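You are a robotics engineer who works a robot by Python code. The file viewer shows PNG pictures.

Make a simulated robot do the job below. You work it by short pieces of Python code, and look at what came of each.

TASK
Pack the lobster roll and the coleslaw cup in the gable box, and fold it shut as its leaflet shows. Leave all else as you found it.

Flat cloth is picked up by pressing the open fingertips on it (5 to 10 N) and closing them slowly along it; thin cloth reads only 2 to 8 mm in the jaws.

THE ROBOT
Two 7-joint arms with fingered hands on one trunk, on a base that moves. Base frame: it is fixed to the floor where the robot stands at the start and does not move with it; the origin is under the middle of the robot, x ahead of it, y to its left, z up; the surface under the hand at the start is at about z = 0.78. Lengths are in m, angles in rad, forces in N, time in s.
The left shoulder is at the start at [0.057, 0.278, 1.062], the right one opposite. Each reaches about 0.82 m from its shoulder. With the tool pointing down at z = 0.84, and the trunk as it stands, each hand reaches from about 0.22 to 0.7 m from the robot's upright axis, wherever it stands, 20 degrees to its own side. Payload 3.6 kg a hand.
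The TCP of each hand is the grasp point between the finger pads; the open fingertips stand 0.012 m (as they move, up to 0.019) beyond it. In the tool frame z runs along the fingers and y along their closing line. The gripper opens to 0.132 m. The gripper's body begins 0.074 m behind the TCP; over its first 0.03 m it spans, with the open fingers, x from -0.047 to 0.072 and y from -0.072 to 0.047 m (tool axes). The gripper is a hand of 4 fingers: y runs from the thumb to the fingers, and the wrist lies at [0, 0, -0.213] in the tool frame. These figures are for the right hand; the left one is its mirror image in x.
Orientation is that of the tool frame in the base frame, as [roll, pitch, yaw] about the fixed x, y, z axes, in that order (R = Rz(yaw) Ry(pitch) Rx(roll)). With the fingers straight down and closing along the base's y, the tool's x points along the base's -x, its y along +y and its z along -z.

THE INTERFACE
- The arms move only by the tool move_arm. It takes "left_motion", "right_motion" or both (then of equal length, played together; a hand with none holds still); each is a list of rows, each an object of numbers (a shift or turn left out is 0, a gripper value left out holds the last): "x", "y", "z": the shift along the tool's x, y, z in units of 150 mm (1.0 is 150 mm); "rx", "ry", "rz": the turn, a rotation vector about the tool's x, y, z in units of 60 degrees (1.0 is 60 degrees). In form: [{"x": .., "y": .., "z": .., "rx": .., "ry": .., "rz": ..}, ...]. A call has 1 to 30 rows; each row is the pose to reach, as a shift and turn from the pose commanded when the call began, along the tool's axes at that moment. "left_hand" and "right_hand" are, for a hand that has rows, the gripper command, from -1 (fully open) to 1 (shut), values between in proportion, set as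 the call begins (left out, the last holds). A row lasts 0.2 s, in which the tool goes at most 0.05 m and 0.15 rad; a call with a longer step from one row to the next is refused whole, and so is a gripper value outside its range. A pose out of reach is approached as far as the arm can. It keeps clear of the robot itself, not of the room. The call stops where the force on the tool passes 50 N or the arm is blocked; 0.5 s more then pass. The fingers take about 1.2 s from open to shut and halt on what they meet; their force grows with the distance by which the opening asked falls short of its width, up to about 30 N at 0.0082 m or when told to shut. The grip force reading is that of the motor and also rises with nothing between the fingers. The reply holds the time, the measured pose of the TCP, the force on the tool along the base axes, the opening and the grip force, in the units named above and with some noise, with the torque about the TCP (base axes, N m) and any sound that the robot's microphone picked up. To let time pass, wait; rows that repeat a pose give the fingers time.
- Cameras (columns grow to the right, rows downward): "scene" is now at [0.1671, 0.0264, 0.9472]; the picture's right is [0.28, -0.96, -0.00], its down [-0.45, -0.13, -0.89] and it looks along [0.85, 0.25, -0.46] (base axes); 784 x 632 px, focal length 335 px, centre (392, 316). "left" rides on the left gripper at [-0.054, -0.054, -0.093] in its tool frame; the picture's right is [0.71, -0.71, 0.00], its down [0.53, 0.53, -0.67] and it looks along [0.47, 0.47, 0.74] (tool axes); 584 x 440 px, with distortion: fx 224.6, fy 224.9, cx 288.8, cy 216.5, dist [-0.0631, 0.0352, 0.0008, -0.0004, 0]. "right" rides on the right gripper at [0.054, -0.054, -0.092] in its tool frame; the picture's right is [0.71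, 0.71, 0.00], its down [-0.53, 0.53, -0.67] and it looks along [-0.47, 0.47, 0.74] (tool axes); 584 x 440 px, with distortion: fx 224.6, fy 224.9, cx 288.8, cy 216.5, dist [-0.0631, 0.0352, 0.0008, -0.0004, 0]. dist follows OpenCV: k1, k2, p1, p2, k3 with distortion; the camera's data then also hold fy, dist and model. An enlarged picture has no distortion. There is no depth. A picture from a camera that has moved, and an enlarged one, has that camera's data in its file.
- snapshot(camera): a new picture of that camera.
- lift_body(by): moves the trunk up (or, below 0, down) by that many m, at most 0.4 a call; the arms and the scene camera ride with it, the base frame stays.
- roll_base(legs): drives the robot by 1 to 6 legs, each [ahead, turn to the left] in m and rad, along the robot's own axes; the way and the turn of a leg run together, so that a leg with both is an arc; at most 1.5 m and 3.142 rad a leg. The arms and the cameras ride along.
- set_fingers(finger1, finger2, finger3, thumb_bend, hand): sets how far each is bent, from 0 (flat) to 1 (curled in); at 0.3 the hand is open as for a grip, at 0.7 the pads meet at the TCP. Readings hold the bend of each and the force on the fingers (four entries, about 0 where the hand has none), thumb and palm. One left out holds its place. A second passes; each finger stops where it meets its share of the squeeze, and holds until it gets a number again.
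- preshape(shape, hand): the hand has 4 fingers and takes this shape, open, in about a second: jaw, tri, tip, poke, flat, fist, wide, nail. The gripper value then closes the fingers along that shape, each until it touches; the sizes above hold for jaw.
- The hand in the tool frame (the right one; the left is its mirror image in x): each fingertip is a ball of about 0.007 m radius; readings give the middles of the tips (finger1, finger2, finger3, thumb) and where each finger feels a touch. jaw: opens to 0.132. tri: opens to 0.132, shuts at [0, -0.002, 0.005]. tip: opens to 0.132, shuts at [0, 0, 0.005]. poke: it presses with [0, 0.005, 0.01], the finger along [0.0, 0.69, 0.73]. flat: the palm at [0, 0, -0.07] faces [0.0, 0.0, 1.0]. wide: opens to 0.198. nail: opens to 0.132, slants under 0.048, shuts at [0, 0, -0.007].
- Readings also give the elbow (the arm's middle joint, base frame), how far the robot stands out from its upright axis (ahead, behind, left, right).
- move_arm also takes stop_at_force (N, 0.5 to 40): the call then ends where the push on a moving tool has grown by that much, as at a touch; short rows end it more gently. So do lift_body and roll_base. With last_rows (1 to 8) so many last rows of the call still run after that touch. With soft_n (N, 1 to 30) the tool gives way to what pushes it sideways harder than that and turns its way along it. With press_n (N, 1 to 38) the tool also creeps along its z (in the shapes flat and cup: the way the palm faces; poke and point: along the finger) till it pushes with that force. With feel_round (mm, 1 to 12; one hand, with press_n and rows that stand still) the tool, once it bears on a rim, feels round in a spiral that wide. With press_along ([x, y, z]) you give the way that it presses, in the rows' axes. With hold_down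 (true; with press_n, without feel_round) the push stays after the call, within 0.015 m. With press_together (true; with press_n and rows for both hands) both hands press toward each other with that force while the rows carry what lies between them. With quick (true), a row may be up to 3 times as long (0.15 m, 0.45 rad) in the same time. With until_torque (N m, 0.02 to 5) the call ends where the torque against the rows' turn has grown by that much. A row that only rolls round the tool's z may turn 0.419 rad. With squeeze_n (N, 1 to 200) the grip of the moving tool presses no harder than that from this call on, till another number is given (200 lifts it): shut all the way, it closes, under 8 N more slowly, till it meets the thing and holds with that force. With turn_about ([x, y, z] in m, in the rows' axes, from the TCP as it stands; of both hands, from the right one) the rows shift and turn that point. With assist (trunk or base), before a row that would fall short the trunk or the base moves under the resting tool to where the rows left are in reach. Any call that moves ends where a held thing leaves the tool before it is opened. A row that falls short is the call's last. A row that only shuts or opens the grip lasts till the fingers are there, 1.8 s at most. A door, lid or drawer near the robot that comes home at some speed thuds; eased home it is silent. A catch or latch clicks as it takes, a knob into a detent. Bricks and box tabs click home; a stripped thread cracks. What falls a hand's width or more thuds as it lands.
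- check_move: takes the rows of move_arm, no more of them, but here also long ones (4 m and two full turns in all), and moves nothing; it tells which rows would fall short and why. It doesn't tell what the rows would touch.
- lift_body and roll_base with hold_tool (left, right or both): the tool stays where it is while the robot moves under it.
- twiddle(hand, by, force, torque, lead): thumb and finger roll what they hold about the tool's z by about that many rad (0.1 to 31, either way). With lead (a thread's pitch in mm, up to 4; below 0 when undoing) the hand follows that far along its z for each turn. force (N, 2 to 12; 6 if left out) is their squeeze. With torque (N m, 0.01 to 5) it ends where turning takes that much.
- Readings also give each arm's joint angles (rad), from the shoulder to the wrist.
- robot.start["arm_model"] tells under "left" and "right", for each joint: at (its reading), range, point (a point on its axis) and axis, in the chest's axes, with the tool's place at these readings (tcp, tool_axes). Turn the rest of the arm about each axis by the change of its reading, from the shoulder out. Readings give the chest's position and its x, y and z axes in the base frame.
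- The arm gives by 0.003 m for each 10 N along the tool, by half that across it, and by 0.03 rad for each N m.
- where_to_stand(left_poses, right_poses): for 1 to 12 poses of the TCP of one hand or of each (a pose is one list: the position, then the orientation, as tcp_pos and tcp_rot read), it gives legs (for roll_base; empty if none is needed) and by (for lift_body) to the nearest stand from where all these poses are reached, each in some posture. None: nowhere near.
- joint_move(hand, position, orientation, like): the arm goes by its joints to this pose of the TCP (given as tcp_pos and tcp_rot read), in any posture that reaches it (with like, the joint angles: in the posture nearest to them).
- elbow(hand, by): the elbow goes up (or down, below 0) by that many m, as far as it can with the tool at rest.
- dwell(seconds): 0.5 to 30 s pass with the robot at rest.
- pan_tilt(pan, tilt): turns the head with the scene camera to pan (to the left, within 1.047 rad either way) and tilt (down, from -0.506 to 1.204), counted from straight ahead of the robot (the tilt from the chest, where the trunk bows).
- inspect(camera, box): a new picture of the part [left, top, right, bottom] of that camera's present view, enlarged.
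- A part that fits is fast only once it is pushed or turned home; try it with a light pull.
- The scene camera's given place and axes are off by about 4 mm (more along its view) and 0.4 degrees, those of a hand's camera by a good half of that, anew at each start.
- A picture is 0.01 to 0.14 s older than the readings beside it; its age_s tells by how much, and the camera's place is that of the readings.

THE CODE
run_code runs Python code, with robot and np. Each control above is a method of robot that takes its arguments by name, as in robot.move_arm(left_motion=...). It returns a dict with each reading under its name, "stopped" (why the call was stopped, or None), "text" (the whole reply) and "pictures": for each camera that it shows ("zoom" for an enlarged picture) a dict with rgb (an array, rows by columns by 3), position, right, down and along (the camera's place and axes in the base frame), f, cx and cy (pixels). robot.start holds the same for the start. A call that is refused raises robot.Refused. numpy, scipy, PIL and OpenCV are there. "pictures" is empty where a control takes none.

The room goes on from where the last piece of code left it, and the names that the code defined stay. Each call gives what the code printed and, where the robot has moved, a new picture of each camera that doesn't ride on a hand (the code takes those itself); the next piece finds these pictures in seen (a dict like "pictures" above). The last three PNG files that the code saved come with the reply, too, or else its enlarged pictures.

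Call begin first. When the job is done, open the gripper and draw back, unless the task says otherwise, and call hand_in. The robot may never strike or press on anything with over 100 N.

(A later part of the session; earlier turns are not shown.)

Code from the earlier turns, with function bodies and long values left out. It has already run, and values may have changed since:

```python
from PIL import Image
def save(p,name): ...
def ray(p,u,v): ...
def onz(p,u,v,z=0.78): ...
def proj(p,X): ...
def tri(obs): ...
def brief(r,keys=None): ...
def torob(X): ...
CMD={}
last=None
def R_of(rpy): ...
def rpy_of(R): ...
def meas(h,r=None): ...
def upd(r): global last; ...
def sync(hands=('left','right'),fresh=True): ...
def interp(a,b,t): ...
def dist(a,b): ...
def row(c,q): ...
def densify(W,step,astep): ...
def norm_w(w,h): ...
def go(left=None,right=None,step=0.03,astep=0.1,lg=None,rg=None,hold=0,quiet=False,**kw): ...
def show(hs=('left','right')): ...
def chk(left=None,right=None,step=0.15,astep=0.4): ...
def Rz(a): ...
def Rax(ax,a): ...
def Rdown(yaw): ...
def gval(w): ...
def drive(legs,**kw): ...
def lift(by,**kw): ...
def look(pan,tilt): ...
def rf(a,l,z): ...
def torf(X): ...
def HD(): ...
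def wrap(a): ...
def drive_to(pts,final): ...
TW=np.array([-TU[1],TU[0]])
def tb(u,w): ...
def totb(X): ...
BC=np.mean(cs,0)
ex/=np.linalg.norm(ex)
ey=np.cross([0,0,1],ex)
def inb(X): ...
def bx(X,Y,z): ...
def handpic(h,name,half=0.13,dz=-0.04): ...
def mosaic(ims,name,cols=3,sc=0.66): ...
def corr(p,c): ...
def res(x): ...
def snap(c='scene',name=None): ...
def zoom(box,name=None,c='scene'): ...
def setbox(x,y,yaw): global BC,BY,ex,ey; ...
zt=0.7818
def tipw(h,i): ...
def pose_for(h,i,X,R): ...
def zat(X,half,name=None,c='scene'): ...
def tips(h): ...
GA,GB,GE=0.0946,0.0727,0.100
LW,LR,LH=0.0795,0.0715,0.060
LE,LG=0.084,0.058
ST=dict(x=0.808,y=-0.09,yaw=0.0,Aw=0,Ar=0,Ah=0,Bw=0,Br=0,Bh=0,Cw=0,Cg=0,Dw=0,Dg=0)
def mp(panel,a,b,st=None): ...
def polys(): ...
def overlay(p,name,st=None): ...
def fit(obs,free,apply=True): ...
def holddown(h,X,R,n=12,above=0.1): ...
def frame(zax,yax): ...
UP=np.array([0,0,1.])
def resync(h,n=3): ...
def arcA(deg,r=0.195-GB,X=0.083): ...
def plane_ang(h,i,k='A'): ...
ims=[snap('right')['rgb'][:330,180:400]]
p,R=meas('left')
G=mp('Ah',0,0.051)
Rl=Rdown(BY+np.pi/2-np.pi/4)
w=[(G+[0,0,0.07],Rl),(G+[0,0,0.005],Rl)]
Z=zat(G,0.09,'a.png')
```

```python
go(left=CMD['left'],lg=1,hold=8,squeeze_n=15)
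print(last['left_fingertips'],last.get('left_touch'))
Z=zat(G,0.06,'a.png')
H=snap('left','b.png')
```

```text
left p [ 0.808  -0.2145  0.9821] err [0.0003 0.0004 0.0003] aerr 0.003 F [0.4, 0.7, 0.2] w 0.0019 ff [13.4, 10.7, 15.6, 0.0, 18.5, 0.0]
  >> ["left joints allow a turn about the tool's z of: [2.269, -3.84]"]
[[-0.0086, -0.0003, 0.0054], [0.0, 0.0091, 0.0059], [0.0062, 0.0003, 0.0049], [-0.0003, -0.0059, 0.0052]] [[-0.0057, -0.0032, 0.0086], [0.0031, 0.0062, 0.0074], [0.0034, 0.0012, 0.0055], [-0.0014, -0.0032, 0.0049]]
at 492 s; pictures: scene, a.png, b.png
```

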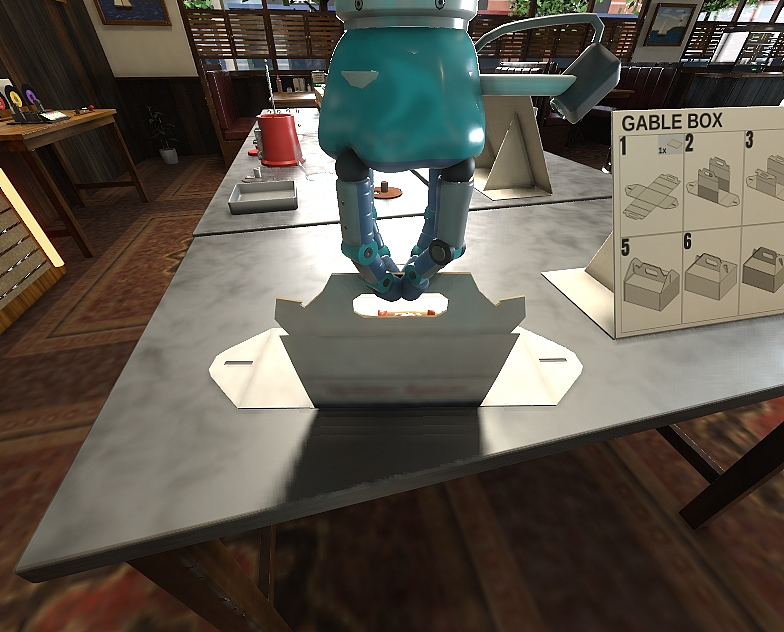

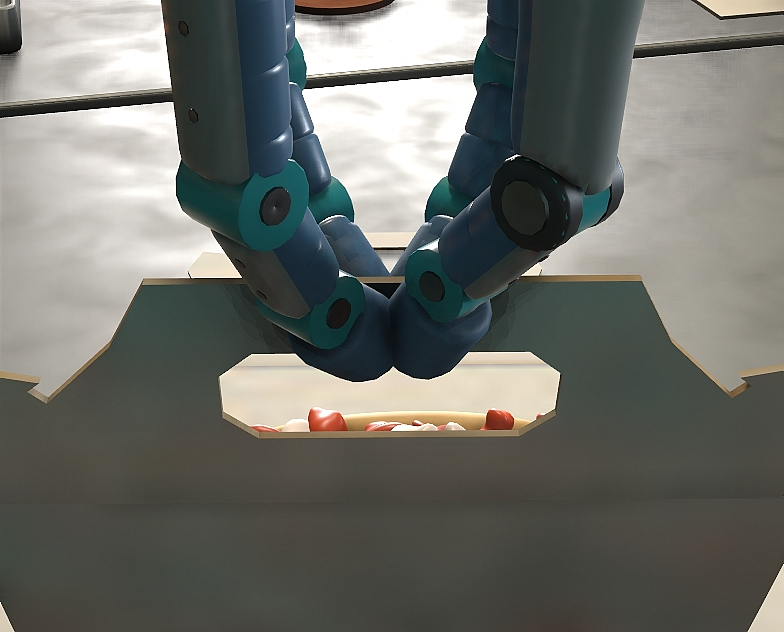

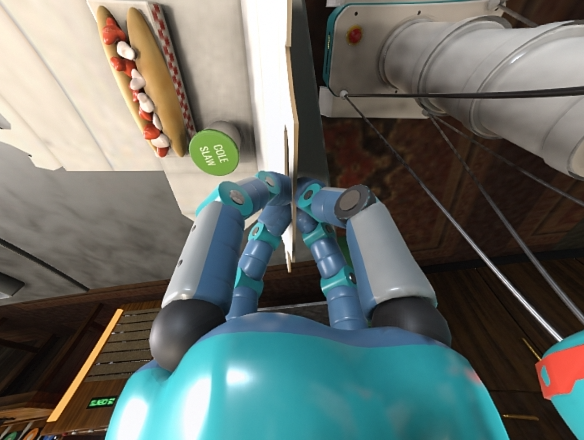

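```python
p,R=CMD['left']
go(left=(p+[-0.1,0.0,0],Rz(0.1)@R),step=0.005,hold=3)
look(0.2,0.65)
```

```text
left p [ 0.7072 -0.2149  0.9828] err [-0.0005 -0.      0.001 ] aerr 0.013 F [2.5, -0.4, 2.1] w 0.0027 ff [9.5, 19.9, 16.3, 0.0, 25.2, 0.0]
  >> ["left joints allow a turn about the tool's z of: [2.269, -3.665]"]
at 498 s; pictures: scene
```

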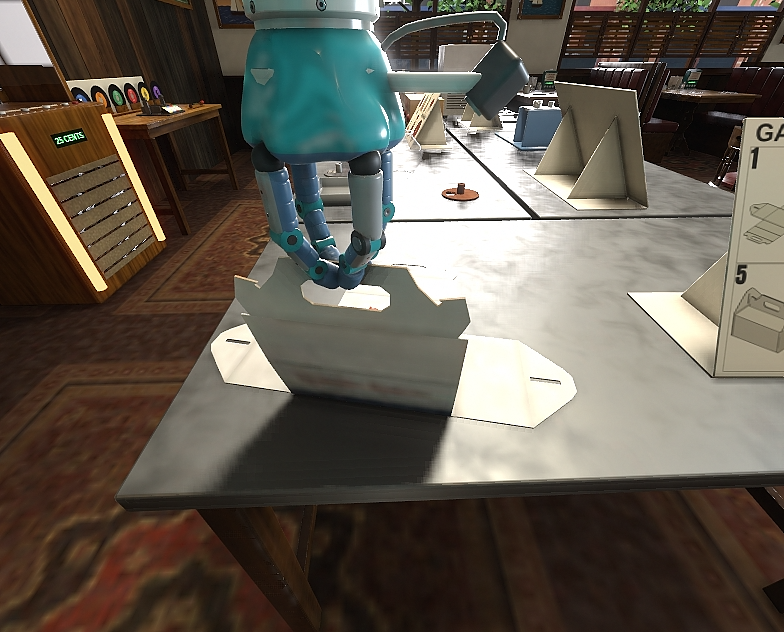

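```python
S=snap()
fit([(S,[('Aw',-GA,0,292,393),('Aw',GA,0,451,415),('Cw',-.072,LE,226,383),('Dw',-.072,LE,533,427),('Dw',.072,LE,520,341)])],['x','y','yaw'])
p,R=CMD['left']; print('grip in box',inb(p),last['left_mean force'])
def carry(h,c0,y0,c1,y1,n=20,dz=0,**kw):
    p,R=CMD[h]; c0=np.r_[c0,0];c1=np.r_[c1,0]
    w=[(c0+(c1-c0)*t+Rz((y1-y0)*t)@(p-c0)+[0,0,dz*min(1,4*t)],Rz((y1-y0)*t)@R) for t in np.linspace(0,1,n+1)[1:]]
    r=go(**{h:w},step=0.01,astep=0.05,hold=3,**kw); print(last[h+'_mean force']); return r
carry('left',[ST['x'],ST['y']],0,[0.68,-0.08],0.7,dz=0.0015)
```

```text
{'x': 0.7052, 'y': -0.1018, 'yaw': 0.0199} res [ 0.1 -0.8  0.3  0.6 -1.5 -1.2  1.7  0.3 -1.  -0.6]
Traceback (most recent call last):
  File "code62", line 4, in <module>
    p,R=CMD['left']; print('grip in box',inb(p),last['left_mean force'])
                                                ~~~~^^^^^^^^^^^^^^^^^^^
KeyError: 'left_mean force'
at 498 s; pictures: none, as the robot has not moved
```

```python
def carry(h,c0,c1,dyaw,n=20,dz=0,**kw):
    p,R=CMD[h]; c0=np.r_[c0,0];c1=np.r_[c1,0]
    w=[(c0+(c1-c0)*t+Rz(dyaw*t)@(p-c0)+[0,0,dz*min(1,4*t)],Rz(dyaw*t)@R) for t in np.linspace(0,1,n+1)[1:]]
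    r=go(**{h:w},step=0.01,astep=0.05,hold=3,**kw); print(last.get(h+'_mean force')); return r
carry('left',[ST['x'],ST['y']],[0.655,-0.085],0.8,n=26,dz=0.0015)
```

```text
left p [ 0.7378 -0.1612  0.9846] err [-0.0001  0.0008  0.0013] aerr 0.008 F [-0.4, 0.1, 2.6] w 0.0035 ff [7.0, 20.7, 0.0, 0.0, 29.0, 0.0]
  >> ["left joints allow a turn about the tool's z of: [2.967, -3.142]"]
[-0.26, -0.28, 2.48]
at 505 s; pictures: scene
```

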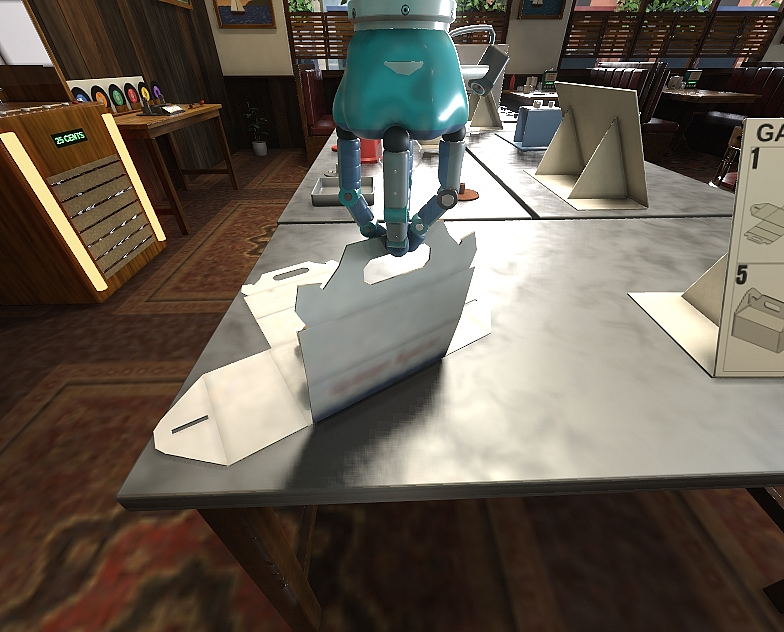

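```python
S=snap()
ST.update(x=0.655,y=-0.085,yaw=0.8)
fit([(S,[('Aw',-GA,0,314,422),('Aw',GA,0,443,357),('Cw',-.072,LE,226,465),('Cw',.072,LE,206,375),('Dw',-.072,LE,491,334)])],['x','y','yaw'])
p,R=CMD['left']; print('grip in box',inb(p),last['left_fingertips'],last['left_touch'])
go(left=(p+[0,0,0.002],R),hold=4); print(last['left_mean force'])
H=snap('left','b.png')
Z=zat(p-[0,0,0.03],0.08,'a.png')
```

```text
{'x': 0.6691, 'y': -0.0936, 'yaw': 0.775} res [-1.3  0.6  2.4 -0.5  1.  -0.4 -3.3 -1.2  1.3 -1.2]
grip in box [  1.3 -97. ] [[-0.0084, 0.0003, 0.0054], [0.0002, 0.0094, 0.0045], [0.0065, -0.0003, 0.0039], [-0.0005, -0.0063, 0.0041]] [[-0.0037, -0.002, 0.004], [0.0031, 0.0068, 0.0072], None, [-0.0011, -0.0029, 0.0035]]
left p [ 0.7381 -0.1608  0.9849] err [ 0.0002  0.0012 -0.0004] aerr 0.008 F [0.6, 0.8, 0.1] w 0.0036 ff [6.9, 20.4, 0.0, 0.0, 27.8, 0.0]
  >> ["left joints allow a turn about the tool's z of: [2.967, -3.142]"]
[0.36, 0.51, 0.05]
at 506 s; pictures: scene, b.png, a.png
```

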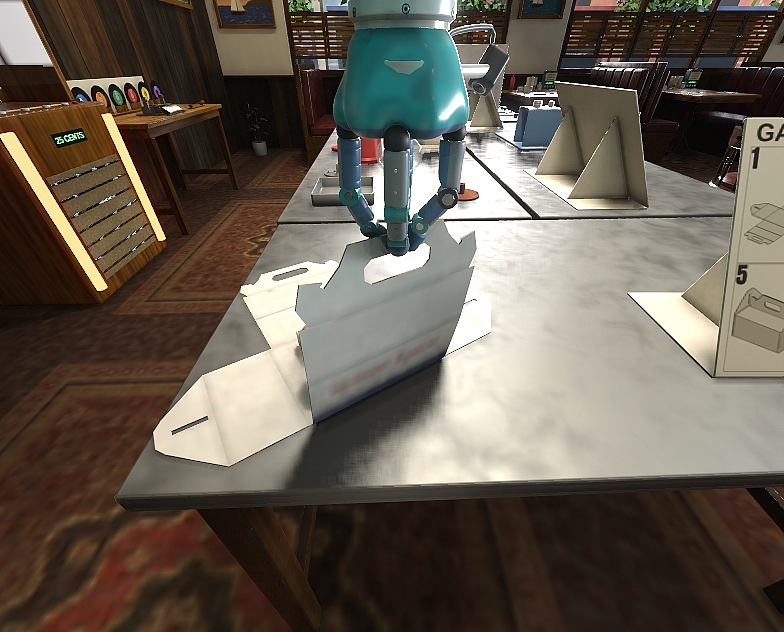

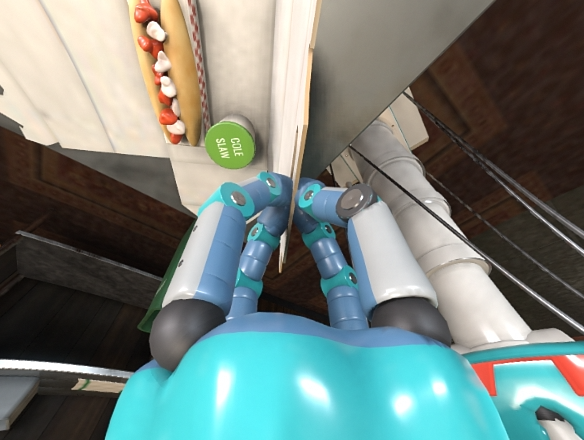

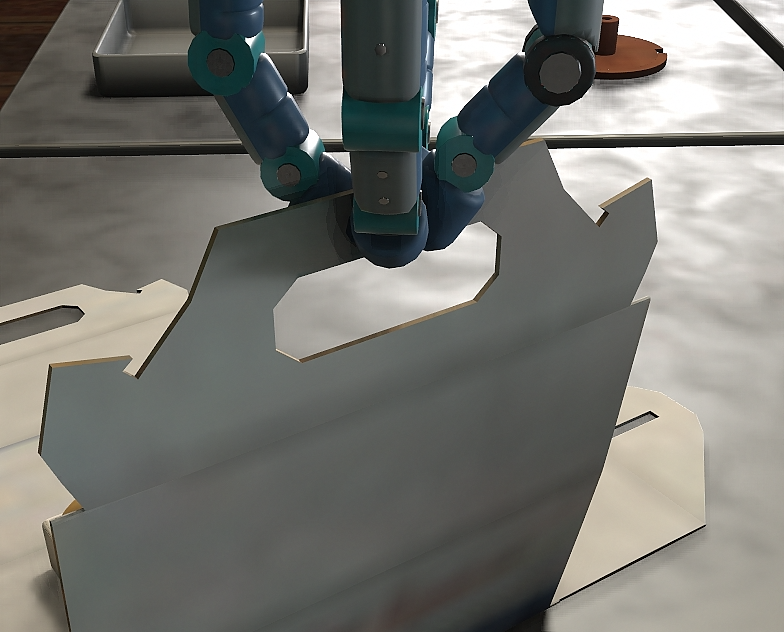

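```python
c0=np.array([ST['x'],ST['y']]); c1=c0-0.072*ex[:2]
carry('left',c0,c1,0.0,n=12)
carry('left',c1,c1,1.07,n=28)
c2=c1+0.075*TW
carry('left',c1,c2,0.0,n=12)
look(0.3,0.7)
```

```text
left p [ 0.6865 -0.2114  0.9877] err [0.0001 0.001  0.0024] aerr 0.003 F [-0.3, -0.4, -0.2] w 0.0027 ff [7.5, 16.1, 0.1, 0.0, 24.4, 0.0]
  >> ["left joints allow a turn about the tool's z of: [2.967, -2.967]"]
[0.09, -0.18, -0.63]
left p [ 0.7115 -0.1152  0.986 ] err [0.0008 0.0013 0.0007] aerr 0.006 F [0.2, 0.3, -0.9] w 0.003 ff [7.5, 17.4, 0.0, 0.1, 24.9, 0.0]
  >> ["left joints allow a turn about the tool's z of: [3.84, -2.269]"]
[-0.37, 0.36, -0.31]
left p [ 0.6923 -0.0438  0.9874] err [-0.0002 -0.0001  0.0021] aerr 0.005 F [1.0, 0.3, -0.6] w 0.0029 ff [17.9, 10.3, 26.4, 0.0, 18.5, 0.0]
  >> ["left joints allow a turn about the tool's z of: [3.491, -2.443]"]
[-0.13, -0.26, -0.64]
at 522 s; pictures: scene
```

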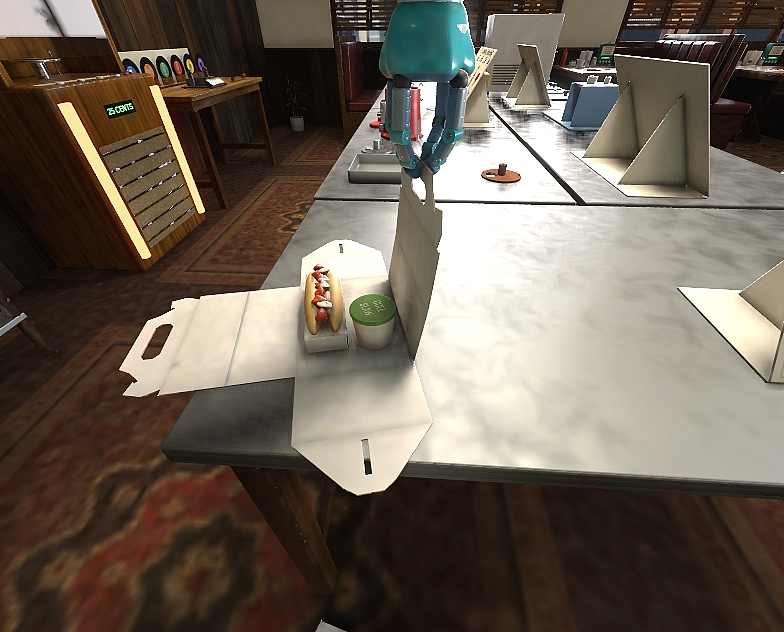

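```python
go(left=CMD['left'],lg=gval(0.08),hold=6)
p,R=CMD['left']
go(left=[(p+[0,0,0.07],R),(rf(0.40,0.27,1.08),Rdown(HD()))],step=0.025)
S=snap()
ST.update(x=0.6,y=-0.06,yaw=1.8)
fit([(S,[('Bw',-GA,0,295,377),('Br',-GA,LR,158,395),('Br',GA,LR,201,295),('Cw',-.072,LE,431,424),('Cw',.072,LE,292,445),('Dw',.072,LE,301,259)])],['x','y','yaw'])
print(totb(BC),torf(BC))
overlay(S,'a.png');
```

```text
left p [ 0.6924 -0.0438  0.9875] err [-0.0001 -0.0001  0.0022] aerr 0.005 F [0.3, 0.0, -0.2] w 0.08 ff [0.0, 0.0, 0.1, 0.0, 0.1, 0.0]
  >> ["left joints allow a turn about the tool's z of: [3.491, -2.443]"]
left p [ 0.5227 -0.1773  1.0821] err [-0.0003  0.0015  0.0021] aerr 0.007 F [-0.1, 0.7, -0.5] w 0.08 ff [0.0, 0.1, 0.0, 0.0, 0.0, 0.0]
  >> ["left joints allow a turn about the tool's z of: [2.443, -3.491]"]
{'x': 0.6119, 'y': -0.0889, 'yaw': 2.0411} res [-0.5 -1.5 -2.4 -1.1 -1.  -0.6  3.7 -0.6 -1.2  1.3  1.3 -2.5]
[0.1646 0.197 ] [0.4888 0.1801 0.7818]
at 528 s; pictures: scene, a.png
```

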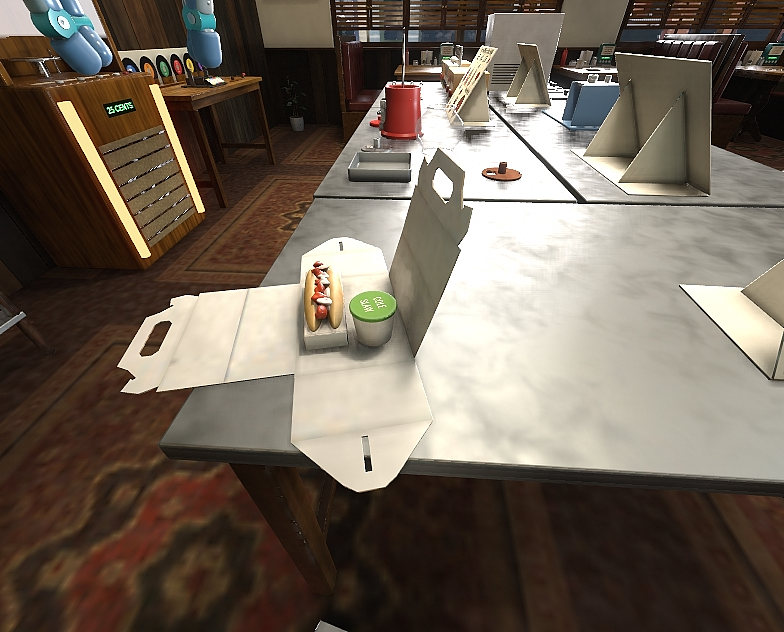

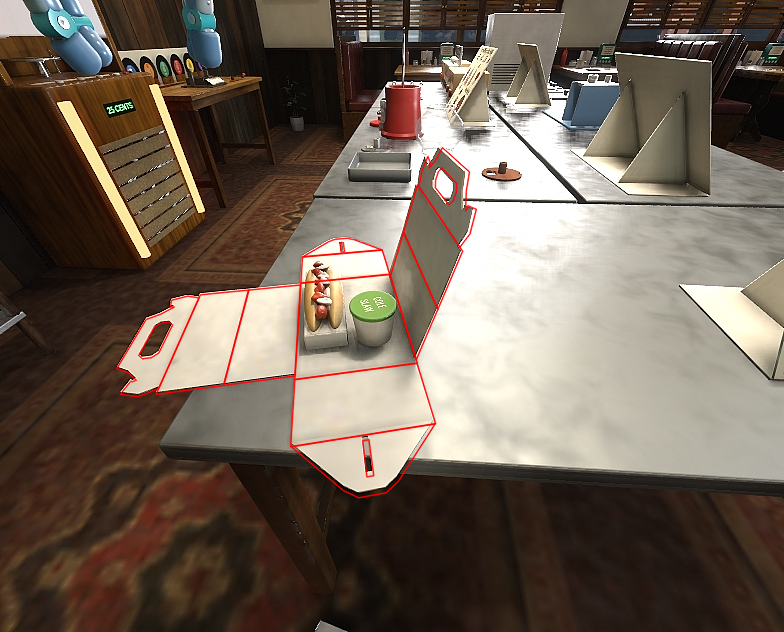

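```python
drive([[0,0.2]])
lift(-0.1)
look(0.15,0.75)
S=snap(); overlay(S,'a.png')
print(torf(BC))
def gripR(k,ang,roll=45):
    """tool along the panel (toward its crease), panel direction ang (deg from flat-outward)"""
    s=-1 if k=='A' else 1; a=np.radians(ang); d=s*ey*np.cos(a)+UP*np.sin(a)
    return frame(-d,ex)@Rz(np.radians(roll))
def poseH(k,w,r,h,b=0.011,roll=45,tilt=0):
    st=dict(ST); st.update({k+'w':w,k+'r':r,k+'h':h}); R=gripR(k,w+r-h+tilt,roll)
    return (mp(k+'h',0,b,st)-R[:,2]*0.005,R)
for roll in [45,135,225,315]:
    q=poseH('B',0,0,0,roll=roll); print(roll,'cam',[round(float(v@(q[1]@[-0.054,-0.054,0])),3) for v in (ex,ey,UP)])
    chk(left=[(q[0]+ey*0.1+UP*0.12,q[1]),(q[0]+ey*0.09,q[1]),q]+[poseH('B',w,0,0,roll=roll) for w in (35,70,105)])
chk(right=[(bx(-0.14,-0.02,0.9),Rdown(HD())),(bx(-0.14,-0.02,0.794),None)])
```

```text
None [0.8104, -0.5761, 1.782] [0.482, 0.257, 0.58, 0.613]
None [0.8106, -0.5662, 1.1095] [-0.2106, 0.9766, -0.0444] [-0.386, 0.29]
[0.5181 0.0919 0.7818]
45 cam [-0.076, -0.0, -0.0]
left hand would fall short: row 6, 7, 8, 9, 10, 11, 12 (row 6: joint 7 at its end (1 is at the shoulder); short by 0.015 m and 0.209 rad; another posture of the arm reaches the last pose; with assist the robot looks for a place from which the rows are in reach)
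left fingertips at the last pose, as now bent (base frame): [[0.628, -0.118, 0.929], [0.598, -0.059, 0.929], [0.54, -0.088, 0.945], [0.571, -0.147, 0.946]]
135 cam [-0.0, 0.0, -0.076]
every row is in reach
left fingertips at the last pose, as now bent (base frame): [[0.571, -0.147, 0.946], [0.628, -0.118, 0.929], [0.597, -0.059, 0.928], [0.54, -0.088, 0.946]]
225 cam [0.076, 0.0, 0.0]
every row is in reach
left fingertips at the last pose, as now bent (base frame): [[0.54, -0.088, 0.946], [0.571, -0.147, 0.946], [0.628, -0.118, 0.928], [0.598, -0.059, 0.929]]
315 cam [0.0, 0.0, 0.076]
every row is in reach
left fingertips at the last pose, as now bent (base frame): [[0.598, -0.059, 0.929], [0.54, -0.088, 0.946], [0.57, -0.147, 0.945], [0.628, -0.118, 0.929]]
every row is in reach
right fingertips at the last pose, as now bent (base frame): [[0.708, -0.275, 0.789], [0.622, -0.219, 0.789], [0.678, -0.133, 0.789], [0.765, -0.189, 0.789]]
at 533 s; pictures: scene, a.png
```

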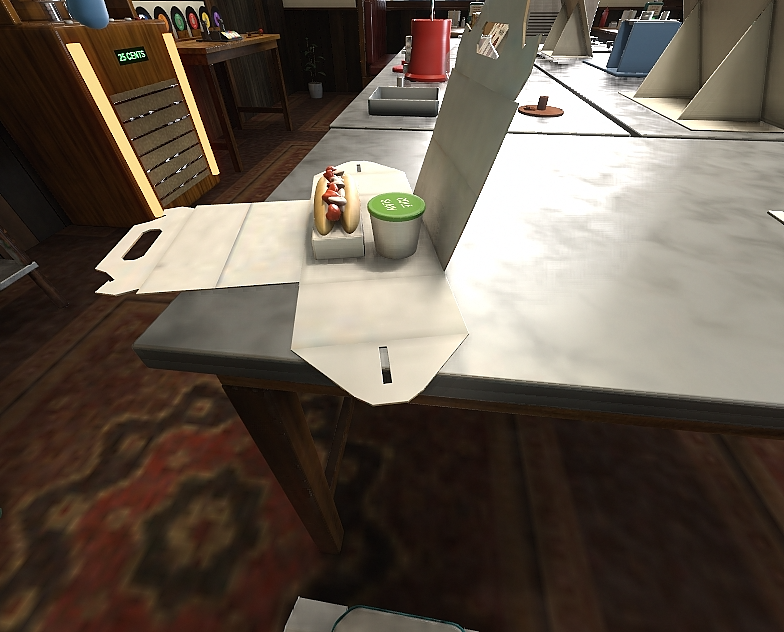

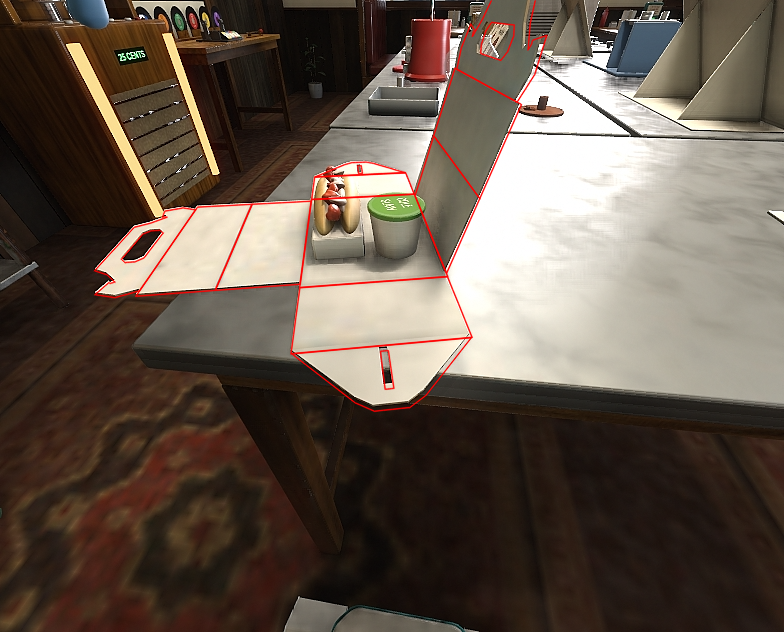

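```python
upd(robot.preshape(shape='poke',hand='right'))
Rh=Rdown(BY+np.pi/4)
go(right=pose_for('right',3,bx(-0.2,-0.03,0.98),Rh),step=0.025)
holddown('right',bx(-0.158,-0.01,zt),Rh,n=10)
q=poseH('B',0,0,0,roll=225)
go(left=[(q[0]+ey*0.1+UP*0.12,q[1]),(q[0]+ey*0.085,q[1])],step=0.02,lg=gval(0.05),hold=2)
resync('left')
go(left=(q[0]+ey*0.08,q[1]),hold=2)
H=snap('left','a.png')
look(0.6,0.7)
```

```text
right p [ 0.7303 -0.25    0.9835] err [-0.0005  0.0006  0.    ] aerr 0.002 F [0.1, -0.7, 0.9] w 0.0001 ff [0.0, 0.1, 0.0, 0.0, 0.0, 0.0]
  >> ["right joints allow a turn about the tool's z of: [3.84, -2.094]"]
STOPPED: stopped in row 7 (right hand): the force on the tool changed by as much as was asked; the commanded pose now lies on the row's line, as far along as the tool got
right p [ 0.6922 -0.2249  0.7946] err [0. 0. 0.] aerr 0.000 F [2.3, 2.3, 11.1] w 0.0001 ff [0.0, 0.1, 0.0, 0.1, 11.2, 0.1]
  >> ["right joints allow a turn about the tool's z of: [4.363, -1.92]"]
left p [ 0.3219 -0.238   0.7811] err [-0.0005 -0.0019 -0.0007] aerr 0.005 F [-0.2, -0.6, -0.5] w 0.0506 ff [0.0, 0.0, 0.1, 0.0, 0.0, 0.0]
  >> ["left joints allow a turn about the tool's z of: [1.92, -4.538]"]
left p [ 0.3261 -0.232   0.7824] err [-0.0008  0.0018  0.0006] aerr 0.008 F [-0.7, 0.6, 0.0] w 0.0506 ff [0.0, 0.0, 0.1, 0.0, 0.1, 0.1]
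  >> ["left joints allow a turn about the tool's z of: [1.92, -4.538]"]
at 554 s; pictures: scene, a.png
```

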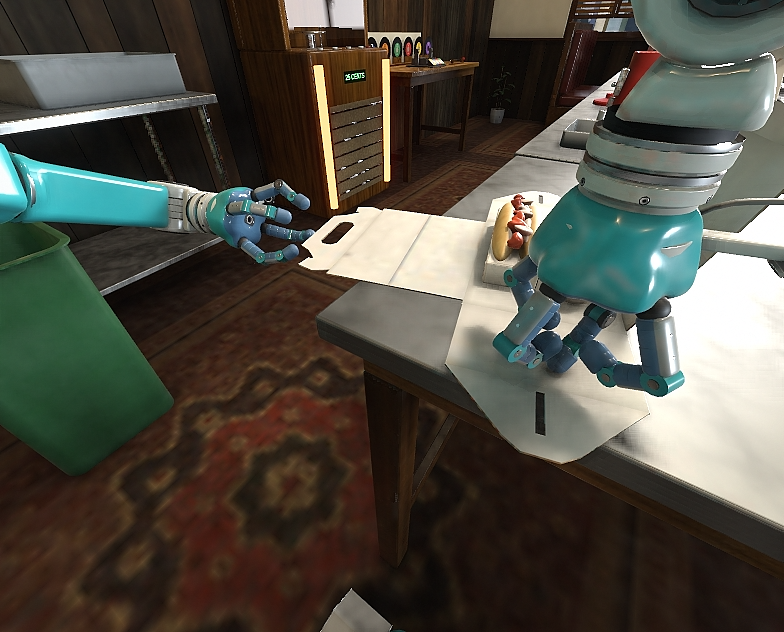

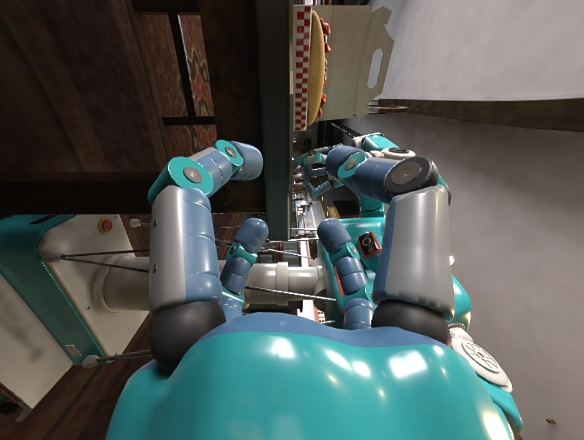

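```python
go(left=poseH('B',0,0,0,roll=225),step=0.012)
go(left=CMD['left'],lg=gval(0.022),hold=4)
for a0,a1 in [(0,25),(25,60),(60,90)]:
    go(left=[poseH('B',a,0,0,roll=225) for a in np.linspace(a0,a1,10)[1:]],step=0.012,hold=3,quiet=True)
    print(a1,last['left_mean force'],last['left_finger forces'],last['right_contact_force'],last['stopped'])
    if last['stopped'] or np.linalg.norm(last['left_mean force'])>3: break
H=snap('left','a.png')
look(0.3,0.45)
```

```text
left p [ 0.3974 -0.1961  0.782 ] err [-0.0008  0.0015  0.0002] aerr 0.008 F [0.3, 0.3, 0.3] w 0.0506 ff [0.1, 0.0, 0.0, 0.1, 0.0, 0.0]
  >> ["left joints allow a turn about the tool's z of: [1.92, -4.712]"]
left p [ 0.398  -0.1975  0.7819] err [-0.0002  0.0001  0.0001] aerr 0.008 F [-0.8, -0.4, 0.0] w 0.0216 ff [0.0, 0.0, 0.0, 0.0, 0.0, 0.0]
  >> ["left joints allow a turn about the tool's z of: [1.92, -4.712]"]
25 [-0.21, 0.1, -0.74] [0.5, 0.3, 0.0, 0.0, 0.0, 0.0] [0.9, -0.6, 10.1] None
60 [-0.71, -0.1, -0.87] [0.5, 0.2, 0.0, 0.0, 0.0, 0.0] [1.0, -1.4, 9.9] None
90 [-0.55, 0.02, -0.1] [0.4, 0.3, 0.0, 0.0, 0.1, 0.1] [1.0, -0.5, 10.1] None
at 568 s; pictures: scene, a.png
```

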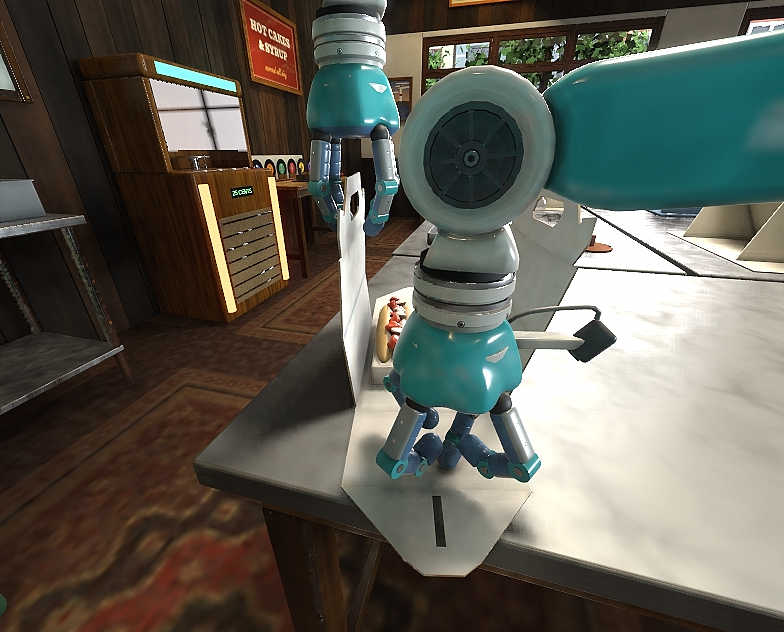

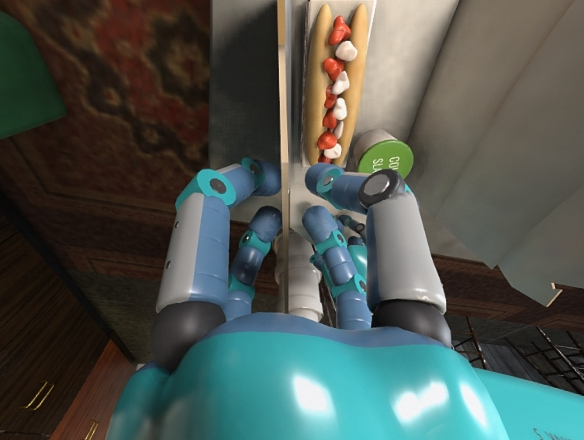

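```python
go(left=[poseH('B',a,0,0,roll=225) for a in np.linspace(90,104,6)[1:]],step=0.008,hold=3)
H=snap('left','a.png')
for i in range(3):
    upd(robot.dwell(seconds=9)); print(last['left_mean force'],last['left_finger forces'])
Z=zat(bx(-0.05,0.06,0.9),0.12,'b.png')
ims=[]
for a in [88,82,76]:
    go(left=poseH('B',a,0,0,roll=225),step=0.008,hold=4,quiet=True)
    ims.append(snap('left')['rgb'][:330,180:400])
Image.fromarray(np.hstack(ims)).resize((308*len(ims),462)).save('c.png')
```

```text
left p [ 0.5821 -0.1028  0.945 ] err [-0.001   0.0008  0.0012] aerr 0.005 F [0.6, 0.1, 0.1] w 0.0221 ff [0.3, 0.1, 0.1, 0.1, 0.1, 0.1]
  >> ["left joints allow a turn about the tool's z of: [3.491, -2.443]"]
[-0.47, -0.09, 0.0] [0.2, 0.2, 0.0, 0.0, 0.0, 0.1]
[-0.41, -0.14, -0.07] [0.2, 0.2, 0.1, 0.0, 0.1, 0.2]
[-0.4, 0.0, -0.02] [0.2, 0.2, 0.0, 0.0, 0.1, 0.1]
at 603 s; pictures: scene, a.png, b.png, c.png
```

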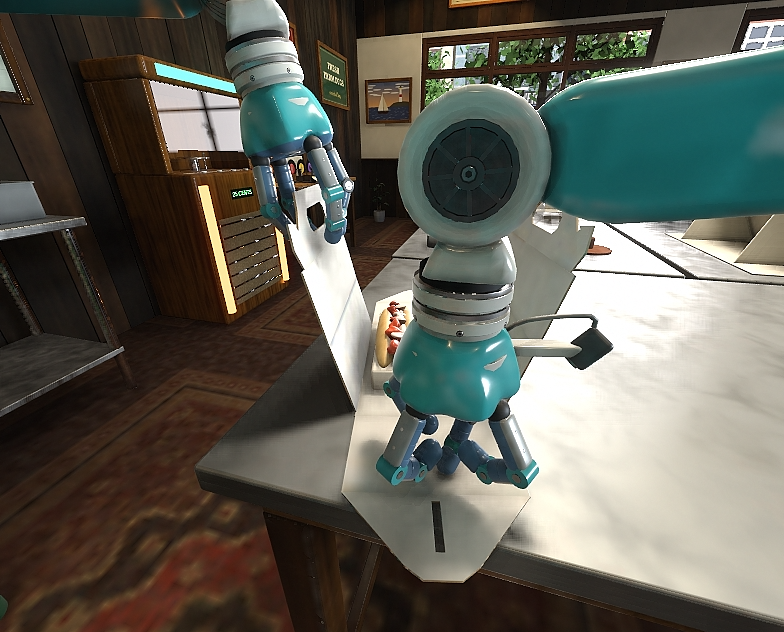

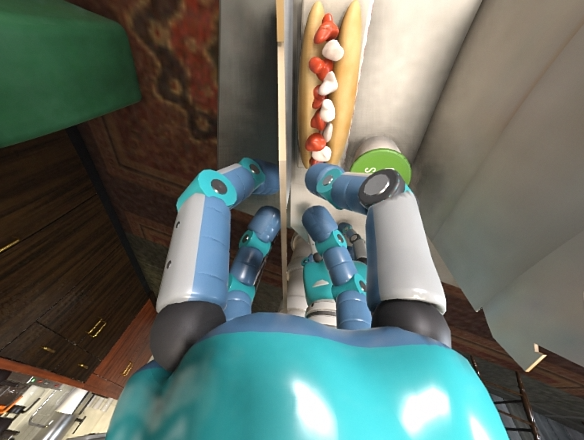

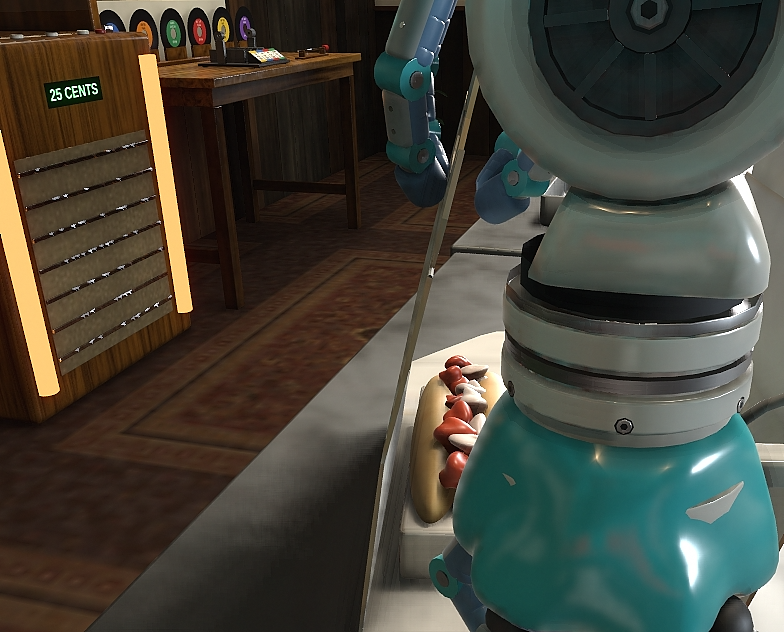

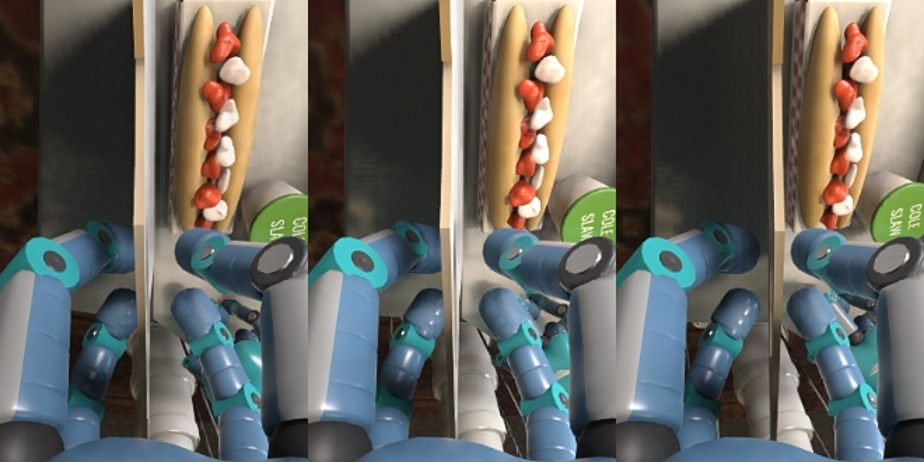

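```python
go(left=poseH('B',80,0,0,b=0.012,roll=225),step=0.008,hold=2,quiet=True)
go(left=CMD['left'],lg=1,hold=8,squeeze_n=15)
print(last['left_fingertips'],last.get('left_touch'),last['left_mean force'])
def poseH2(k,w,r,h,roll,tilt=0,b=0.012,dr=0.0):
    p,R=poseH(k,w,r,h,b=b,roll=roll,tilt=tilt); s=-1 if k=='A' else 1; a=np.radians(w+r/2)
    return (p+dr*(s*ey*np.cos(a)+UP*np.sin(a)),R)
ims=[snap('left')['rgb'][:330,130:450]]
prev=(80,0,0,0)
for nxt in [(81,0,15,-5),(82,0,35,-10)]:
    L=[np.array(prev)+(np.array(nxt)-prev)*t for t in np.linspace(0,1,7)[1:]]; prev=nxt
    go(left=[poseH2('B',w,r,h,225,tilt=t) for w,r,h,t in L],step=0.01,hold=4,quiet=True)
    print(nxt,last['left_mean force'],last['left_finger forces'],last['left_moment'],last['right_contact_force'])
    ims.append(snap('left')['rgb'][:330,130:450])
Image.fromarray(np.hstack(ims)).resize((448*len(ims),462)).save('c.png')
Z=zat(bx(-0.05,0.08,0.9),0.12,'b.png')
```

```text
left p [ 0.5215 -0.1342  0.9468] err [ 0.0004  0.0009 -0.0004] aerr 0.003 F [1.3, -1.5, -0.1] w 0.0027 ff [12.7, 15.0, 14.8, 0.0, 14.4, 0.0]
  >> ["left joints allow a turn about the tool's z of: [3.491, -2.443]"]
[[-0.0067, -0.0005, 0.004], [0.0, 0.0074, 0.0054], [0.0075, 0.0003, 0.005], [-0.0004, -0.007, 0.0036]] [[-0.0033, -0.0023, 0.0052], [0.0019, 0.004, 0.0052], [0.0044, 0.0013, 0.005], [-0.0012, -0.0037, 0.0046]] [0.39, -0.34, -0.06]
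(81, 0, 15, -5) [0.92, -1.0, -0.03] [14.3, 19.4, 15.9, 0.0, 16.7, 0.0] [-0.04, 0.09, -0.02] [-1.4, 1.1, 10.1]
(82, 0, 35, -10) [-0.02, -0.58, -0.14] [15.2, 21.6, 16.9, 0.0, 17.2, 0.0] [-0.06, 0.16, -0.03] [-1.3, 1.6, 9.4]
at 613 s; pictures: scene, c.png, b.png
```

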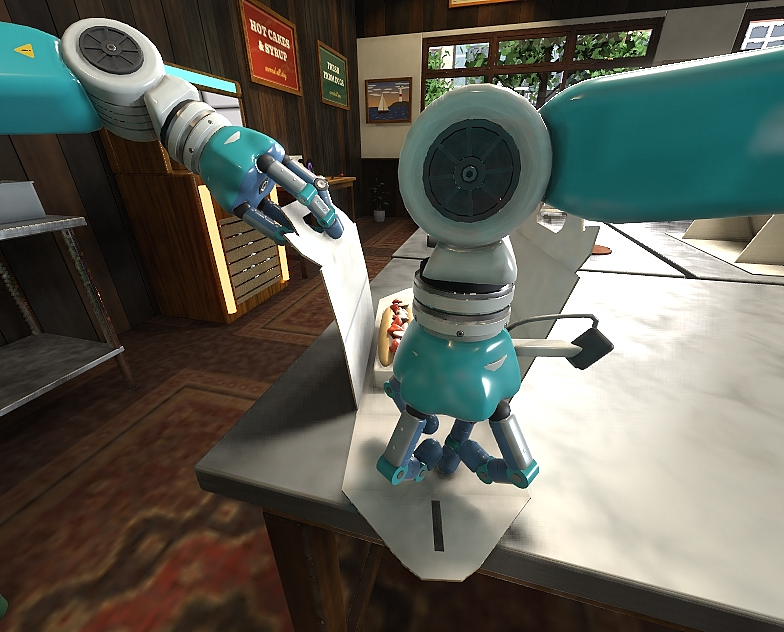

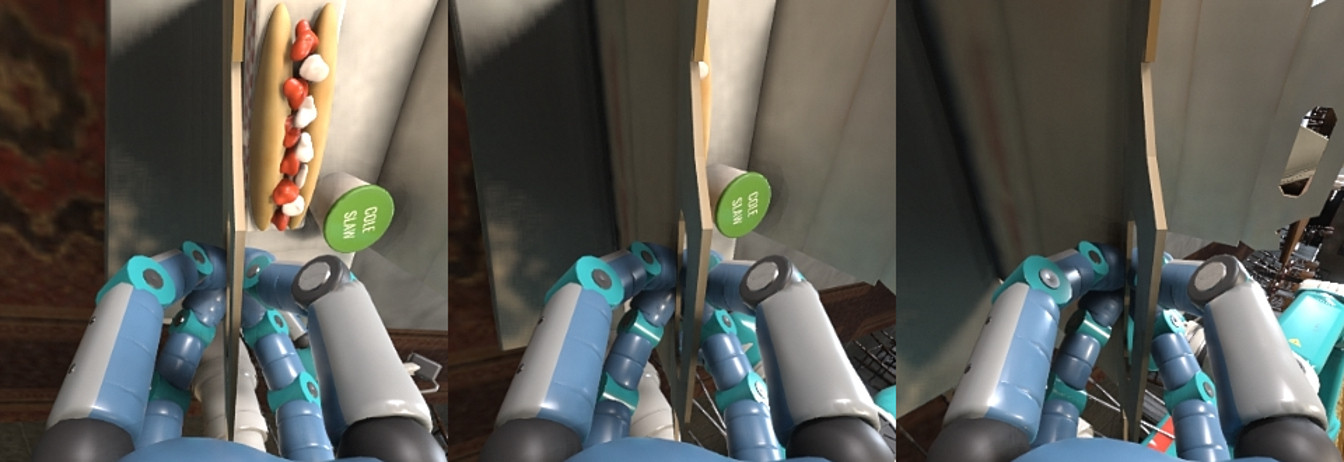

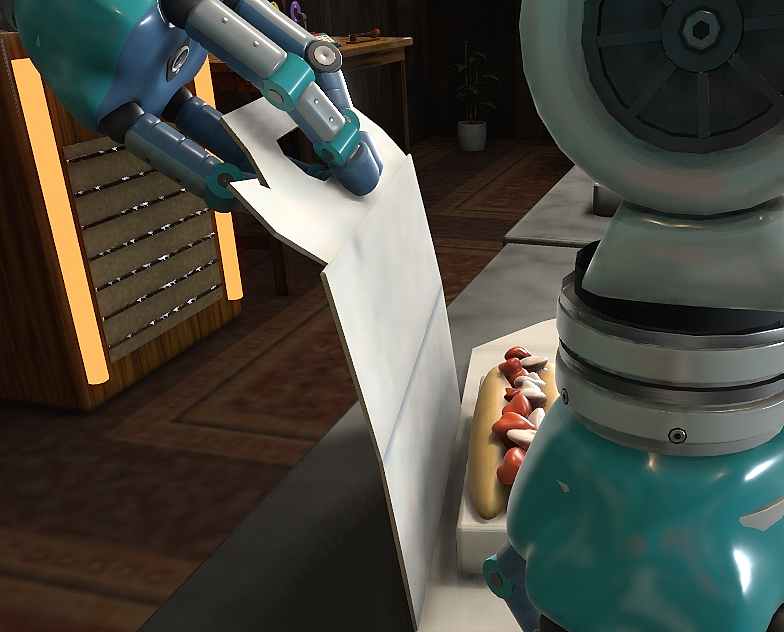

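```python
prev=(82,0,39,-6)
ims=[]
def seg(prev,nxt,n): return [np.array(prev,float)+(np.array(nxt,float)-prev)*t for t in np.linspace(0,1,n+1)[1:]]
chk(left=[poseH2('B',w,r,h,225,tilt=t) for w,r,h,t in seg(prev,(85,0,100,-6),5)])
for nxt in [(84,0,70,-6),(85,0,100,-6)]:
    L=seg(prev,nxt,8); prev=nxt
    go(left=[poseH2('B',w,r,h,225,tilt=t) for w,r,h,t in L],step=0.01,hold=4,quiet=True)
    print(nxt,last['left_mean force'],last['left_finger forces'],last['left_moment'],last['right_contact_force'])
    ims.append(zat(bx(-0.05,0.1,0.88),0.13)['rgb'])
    if np.linalg.norm(last['left_mean force'])>6: break
mosaic(ims,'a.png',2,0.9)
```

```text
every row is in reach
left fingertips at the last pose, as now bent (base frame): [[0.523, -0.128, 0.925], [0.529, -0.136, 0.925], [0.526, -0.138, 0.934], [0.521, -0.129, 0.934]]
(84, 0, 70, -6) [0.12, -0.27, 0.1] [15.5, 19.1, 16.8, 0.1, 16.9, 0.0] [-0.01, 0.09, -0.01] [0.9, 0.0, 10.2]
(85, 0, 100, -6) [0.07, -0.24, -0.09] [15.0, 20.4, 17.5, 0.0, 16.8, 0.0] [-0.03, 0.11, -0.02] [0.6, 0.8, 10.6]
at 618 s; pictures: scene, a.png
```

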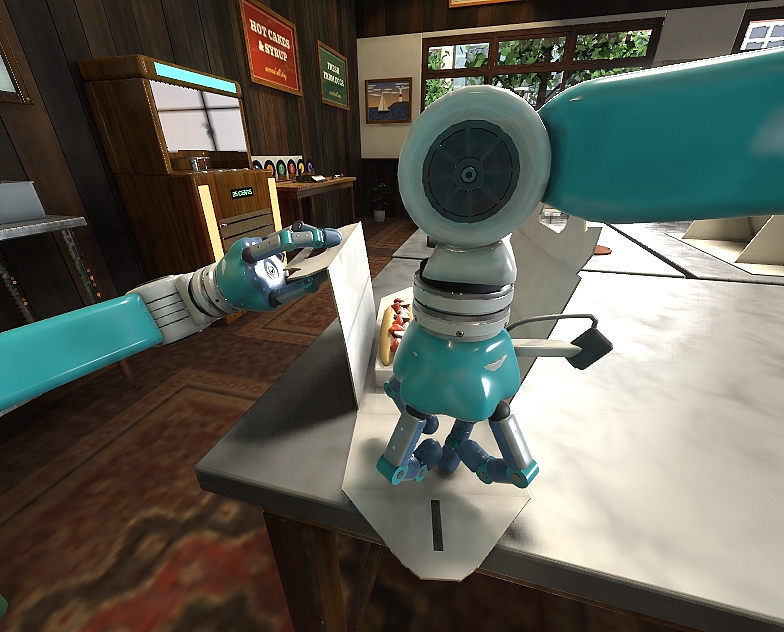

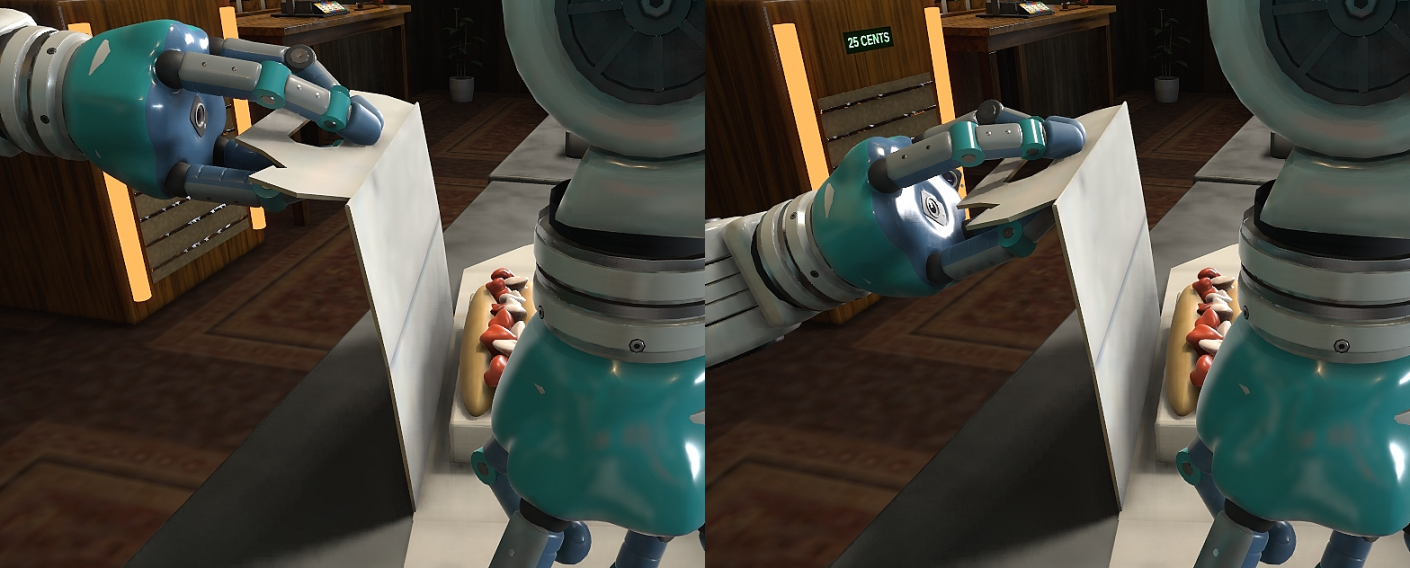

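```python
upd(robot.dwell(seconds=10))
p,R=meas('right'); CMD['right']=(p,R)
go(right=[(p+[0,0,0.03],R),(rf(0.33,-0.06,0.88),R),(rf(0.34,-0.28,1.0),Rdown(HD()))],step=0.02)
resync('right')
upd(robot.preshape(shape='jaw',hand='right'))
go(left=[poseH2('B',w,r,h,225,tilt=t) for w,r,h,t in seg((85,0,100,-6),(78,0,78,0),6)],step=0.01,hold=3)
print(last['left_mean force'],last['left_moment'])
c0=np.array([ST['x'],ST['y']])
carry('left',c0,c0-0.04*ex[:2],-0.25,n=14)
look(0.15,0.6)
ST.update(x=c0[0]-0.04*ex[0],y=c0[1]-0.04*ex[1],yaw=ST['yaw']-0.25,Bw=78,Bh=78,Ah=-10)
Z=zoom([200,60,600,480],'a.png'); overlay(Z,'b.png');
```

```text
right p [ 1.0133 -0.1878  0.9984] err [ 0.0004 -0.0027 -0.0016] aerr 0.006 F [-0.1, 0.0, -0.3] w 0.0001 ff [0.1, 0.0, 0.1, 0.1, 0.0, 0.1]
  >> ["right joints allow a turn about the tool's z of: [3.316, -2.618]"]
left p [ 0.5028 -0.1424  0.9301] err [-0.0011  0.0014  0.0006] aerr 0.003 F [-0.8, -0.6, 0.1] w 0.0025 ff [15.8, 17.0, 18.5, 0.0, 16.6, 0.1]
  >> ["left joints allow a turn about the tool's z of: [2.618, -4.887]"]
[0.29, -0.06, -0.04] [-0.01, 0.03, -0.01]
left p [ 0.512  -0.1506  0.9294] err [ 0.0001  0.0004 -0.0001] aerr 0.006 F [-0.1, 1.3, -1.6] w 0.0025 ff [16.6, 16.7, 19.4, 0.0, 19.3, 0.0]
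  >> ["left joints allow a turn about the tool's z of: [2.443, -4.712]"]
[-0.09, 0.26, 0.08]
at 644 s; pictures: scene, a.png, b.png
```

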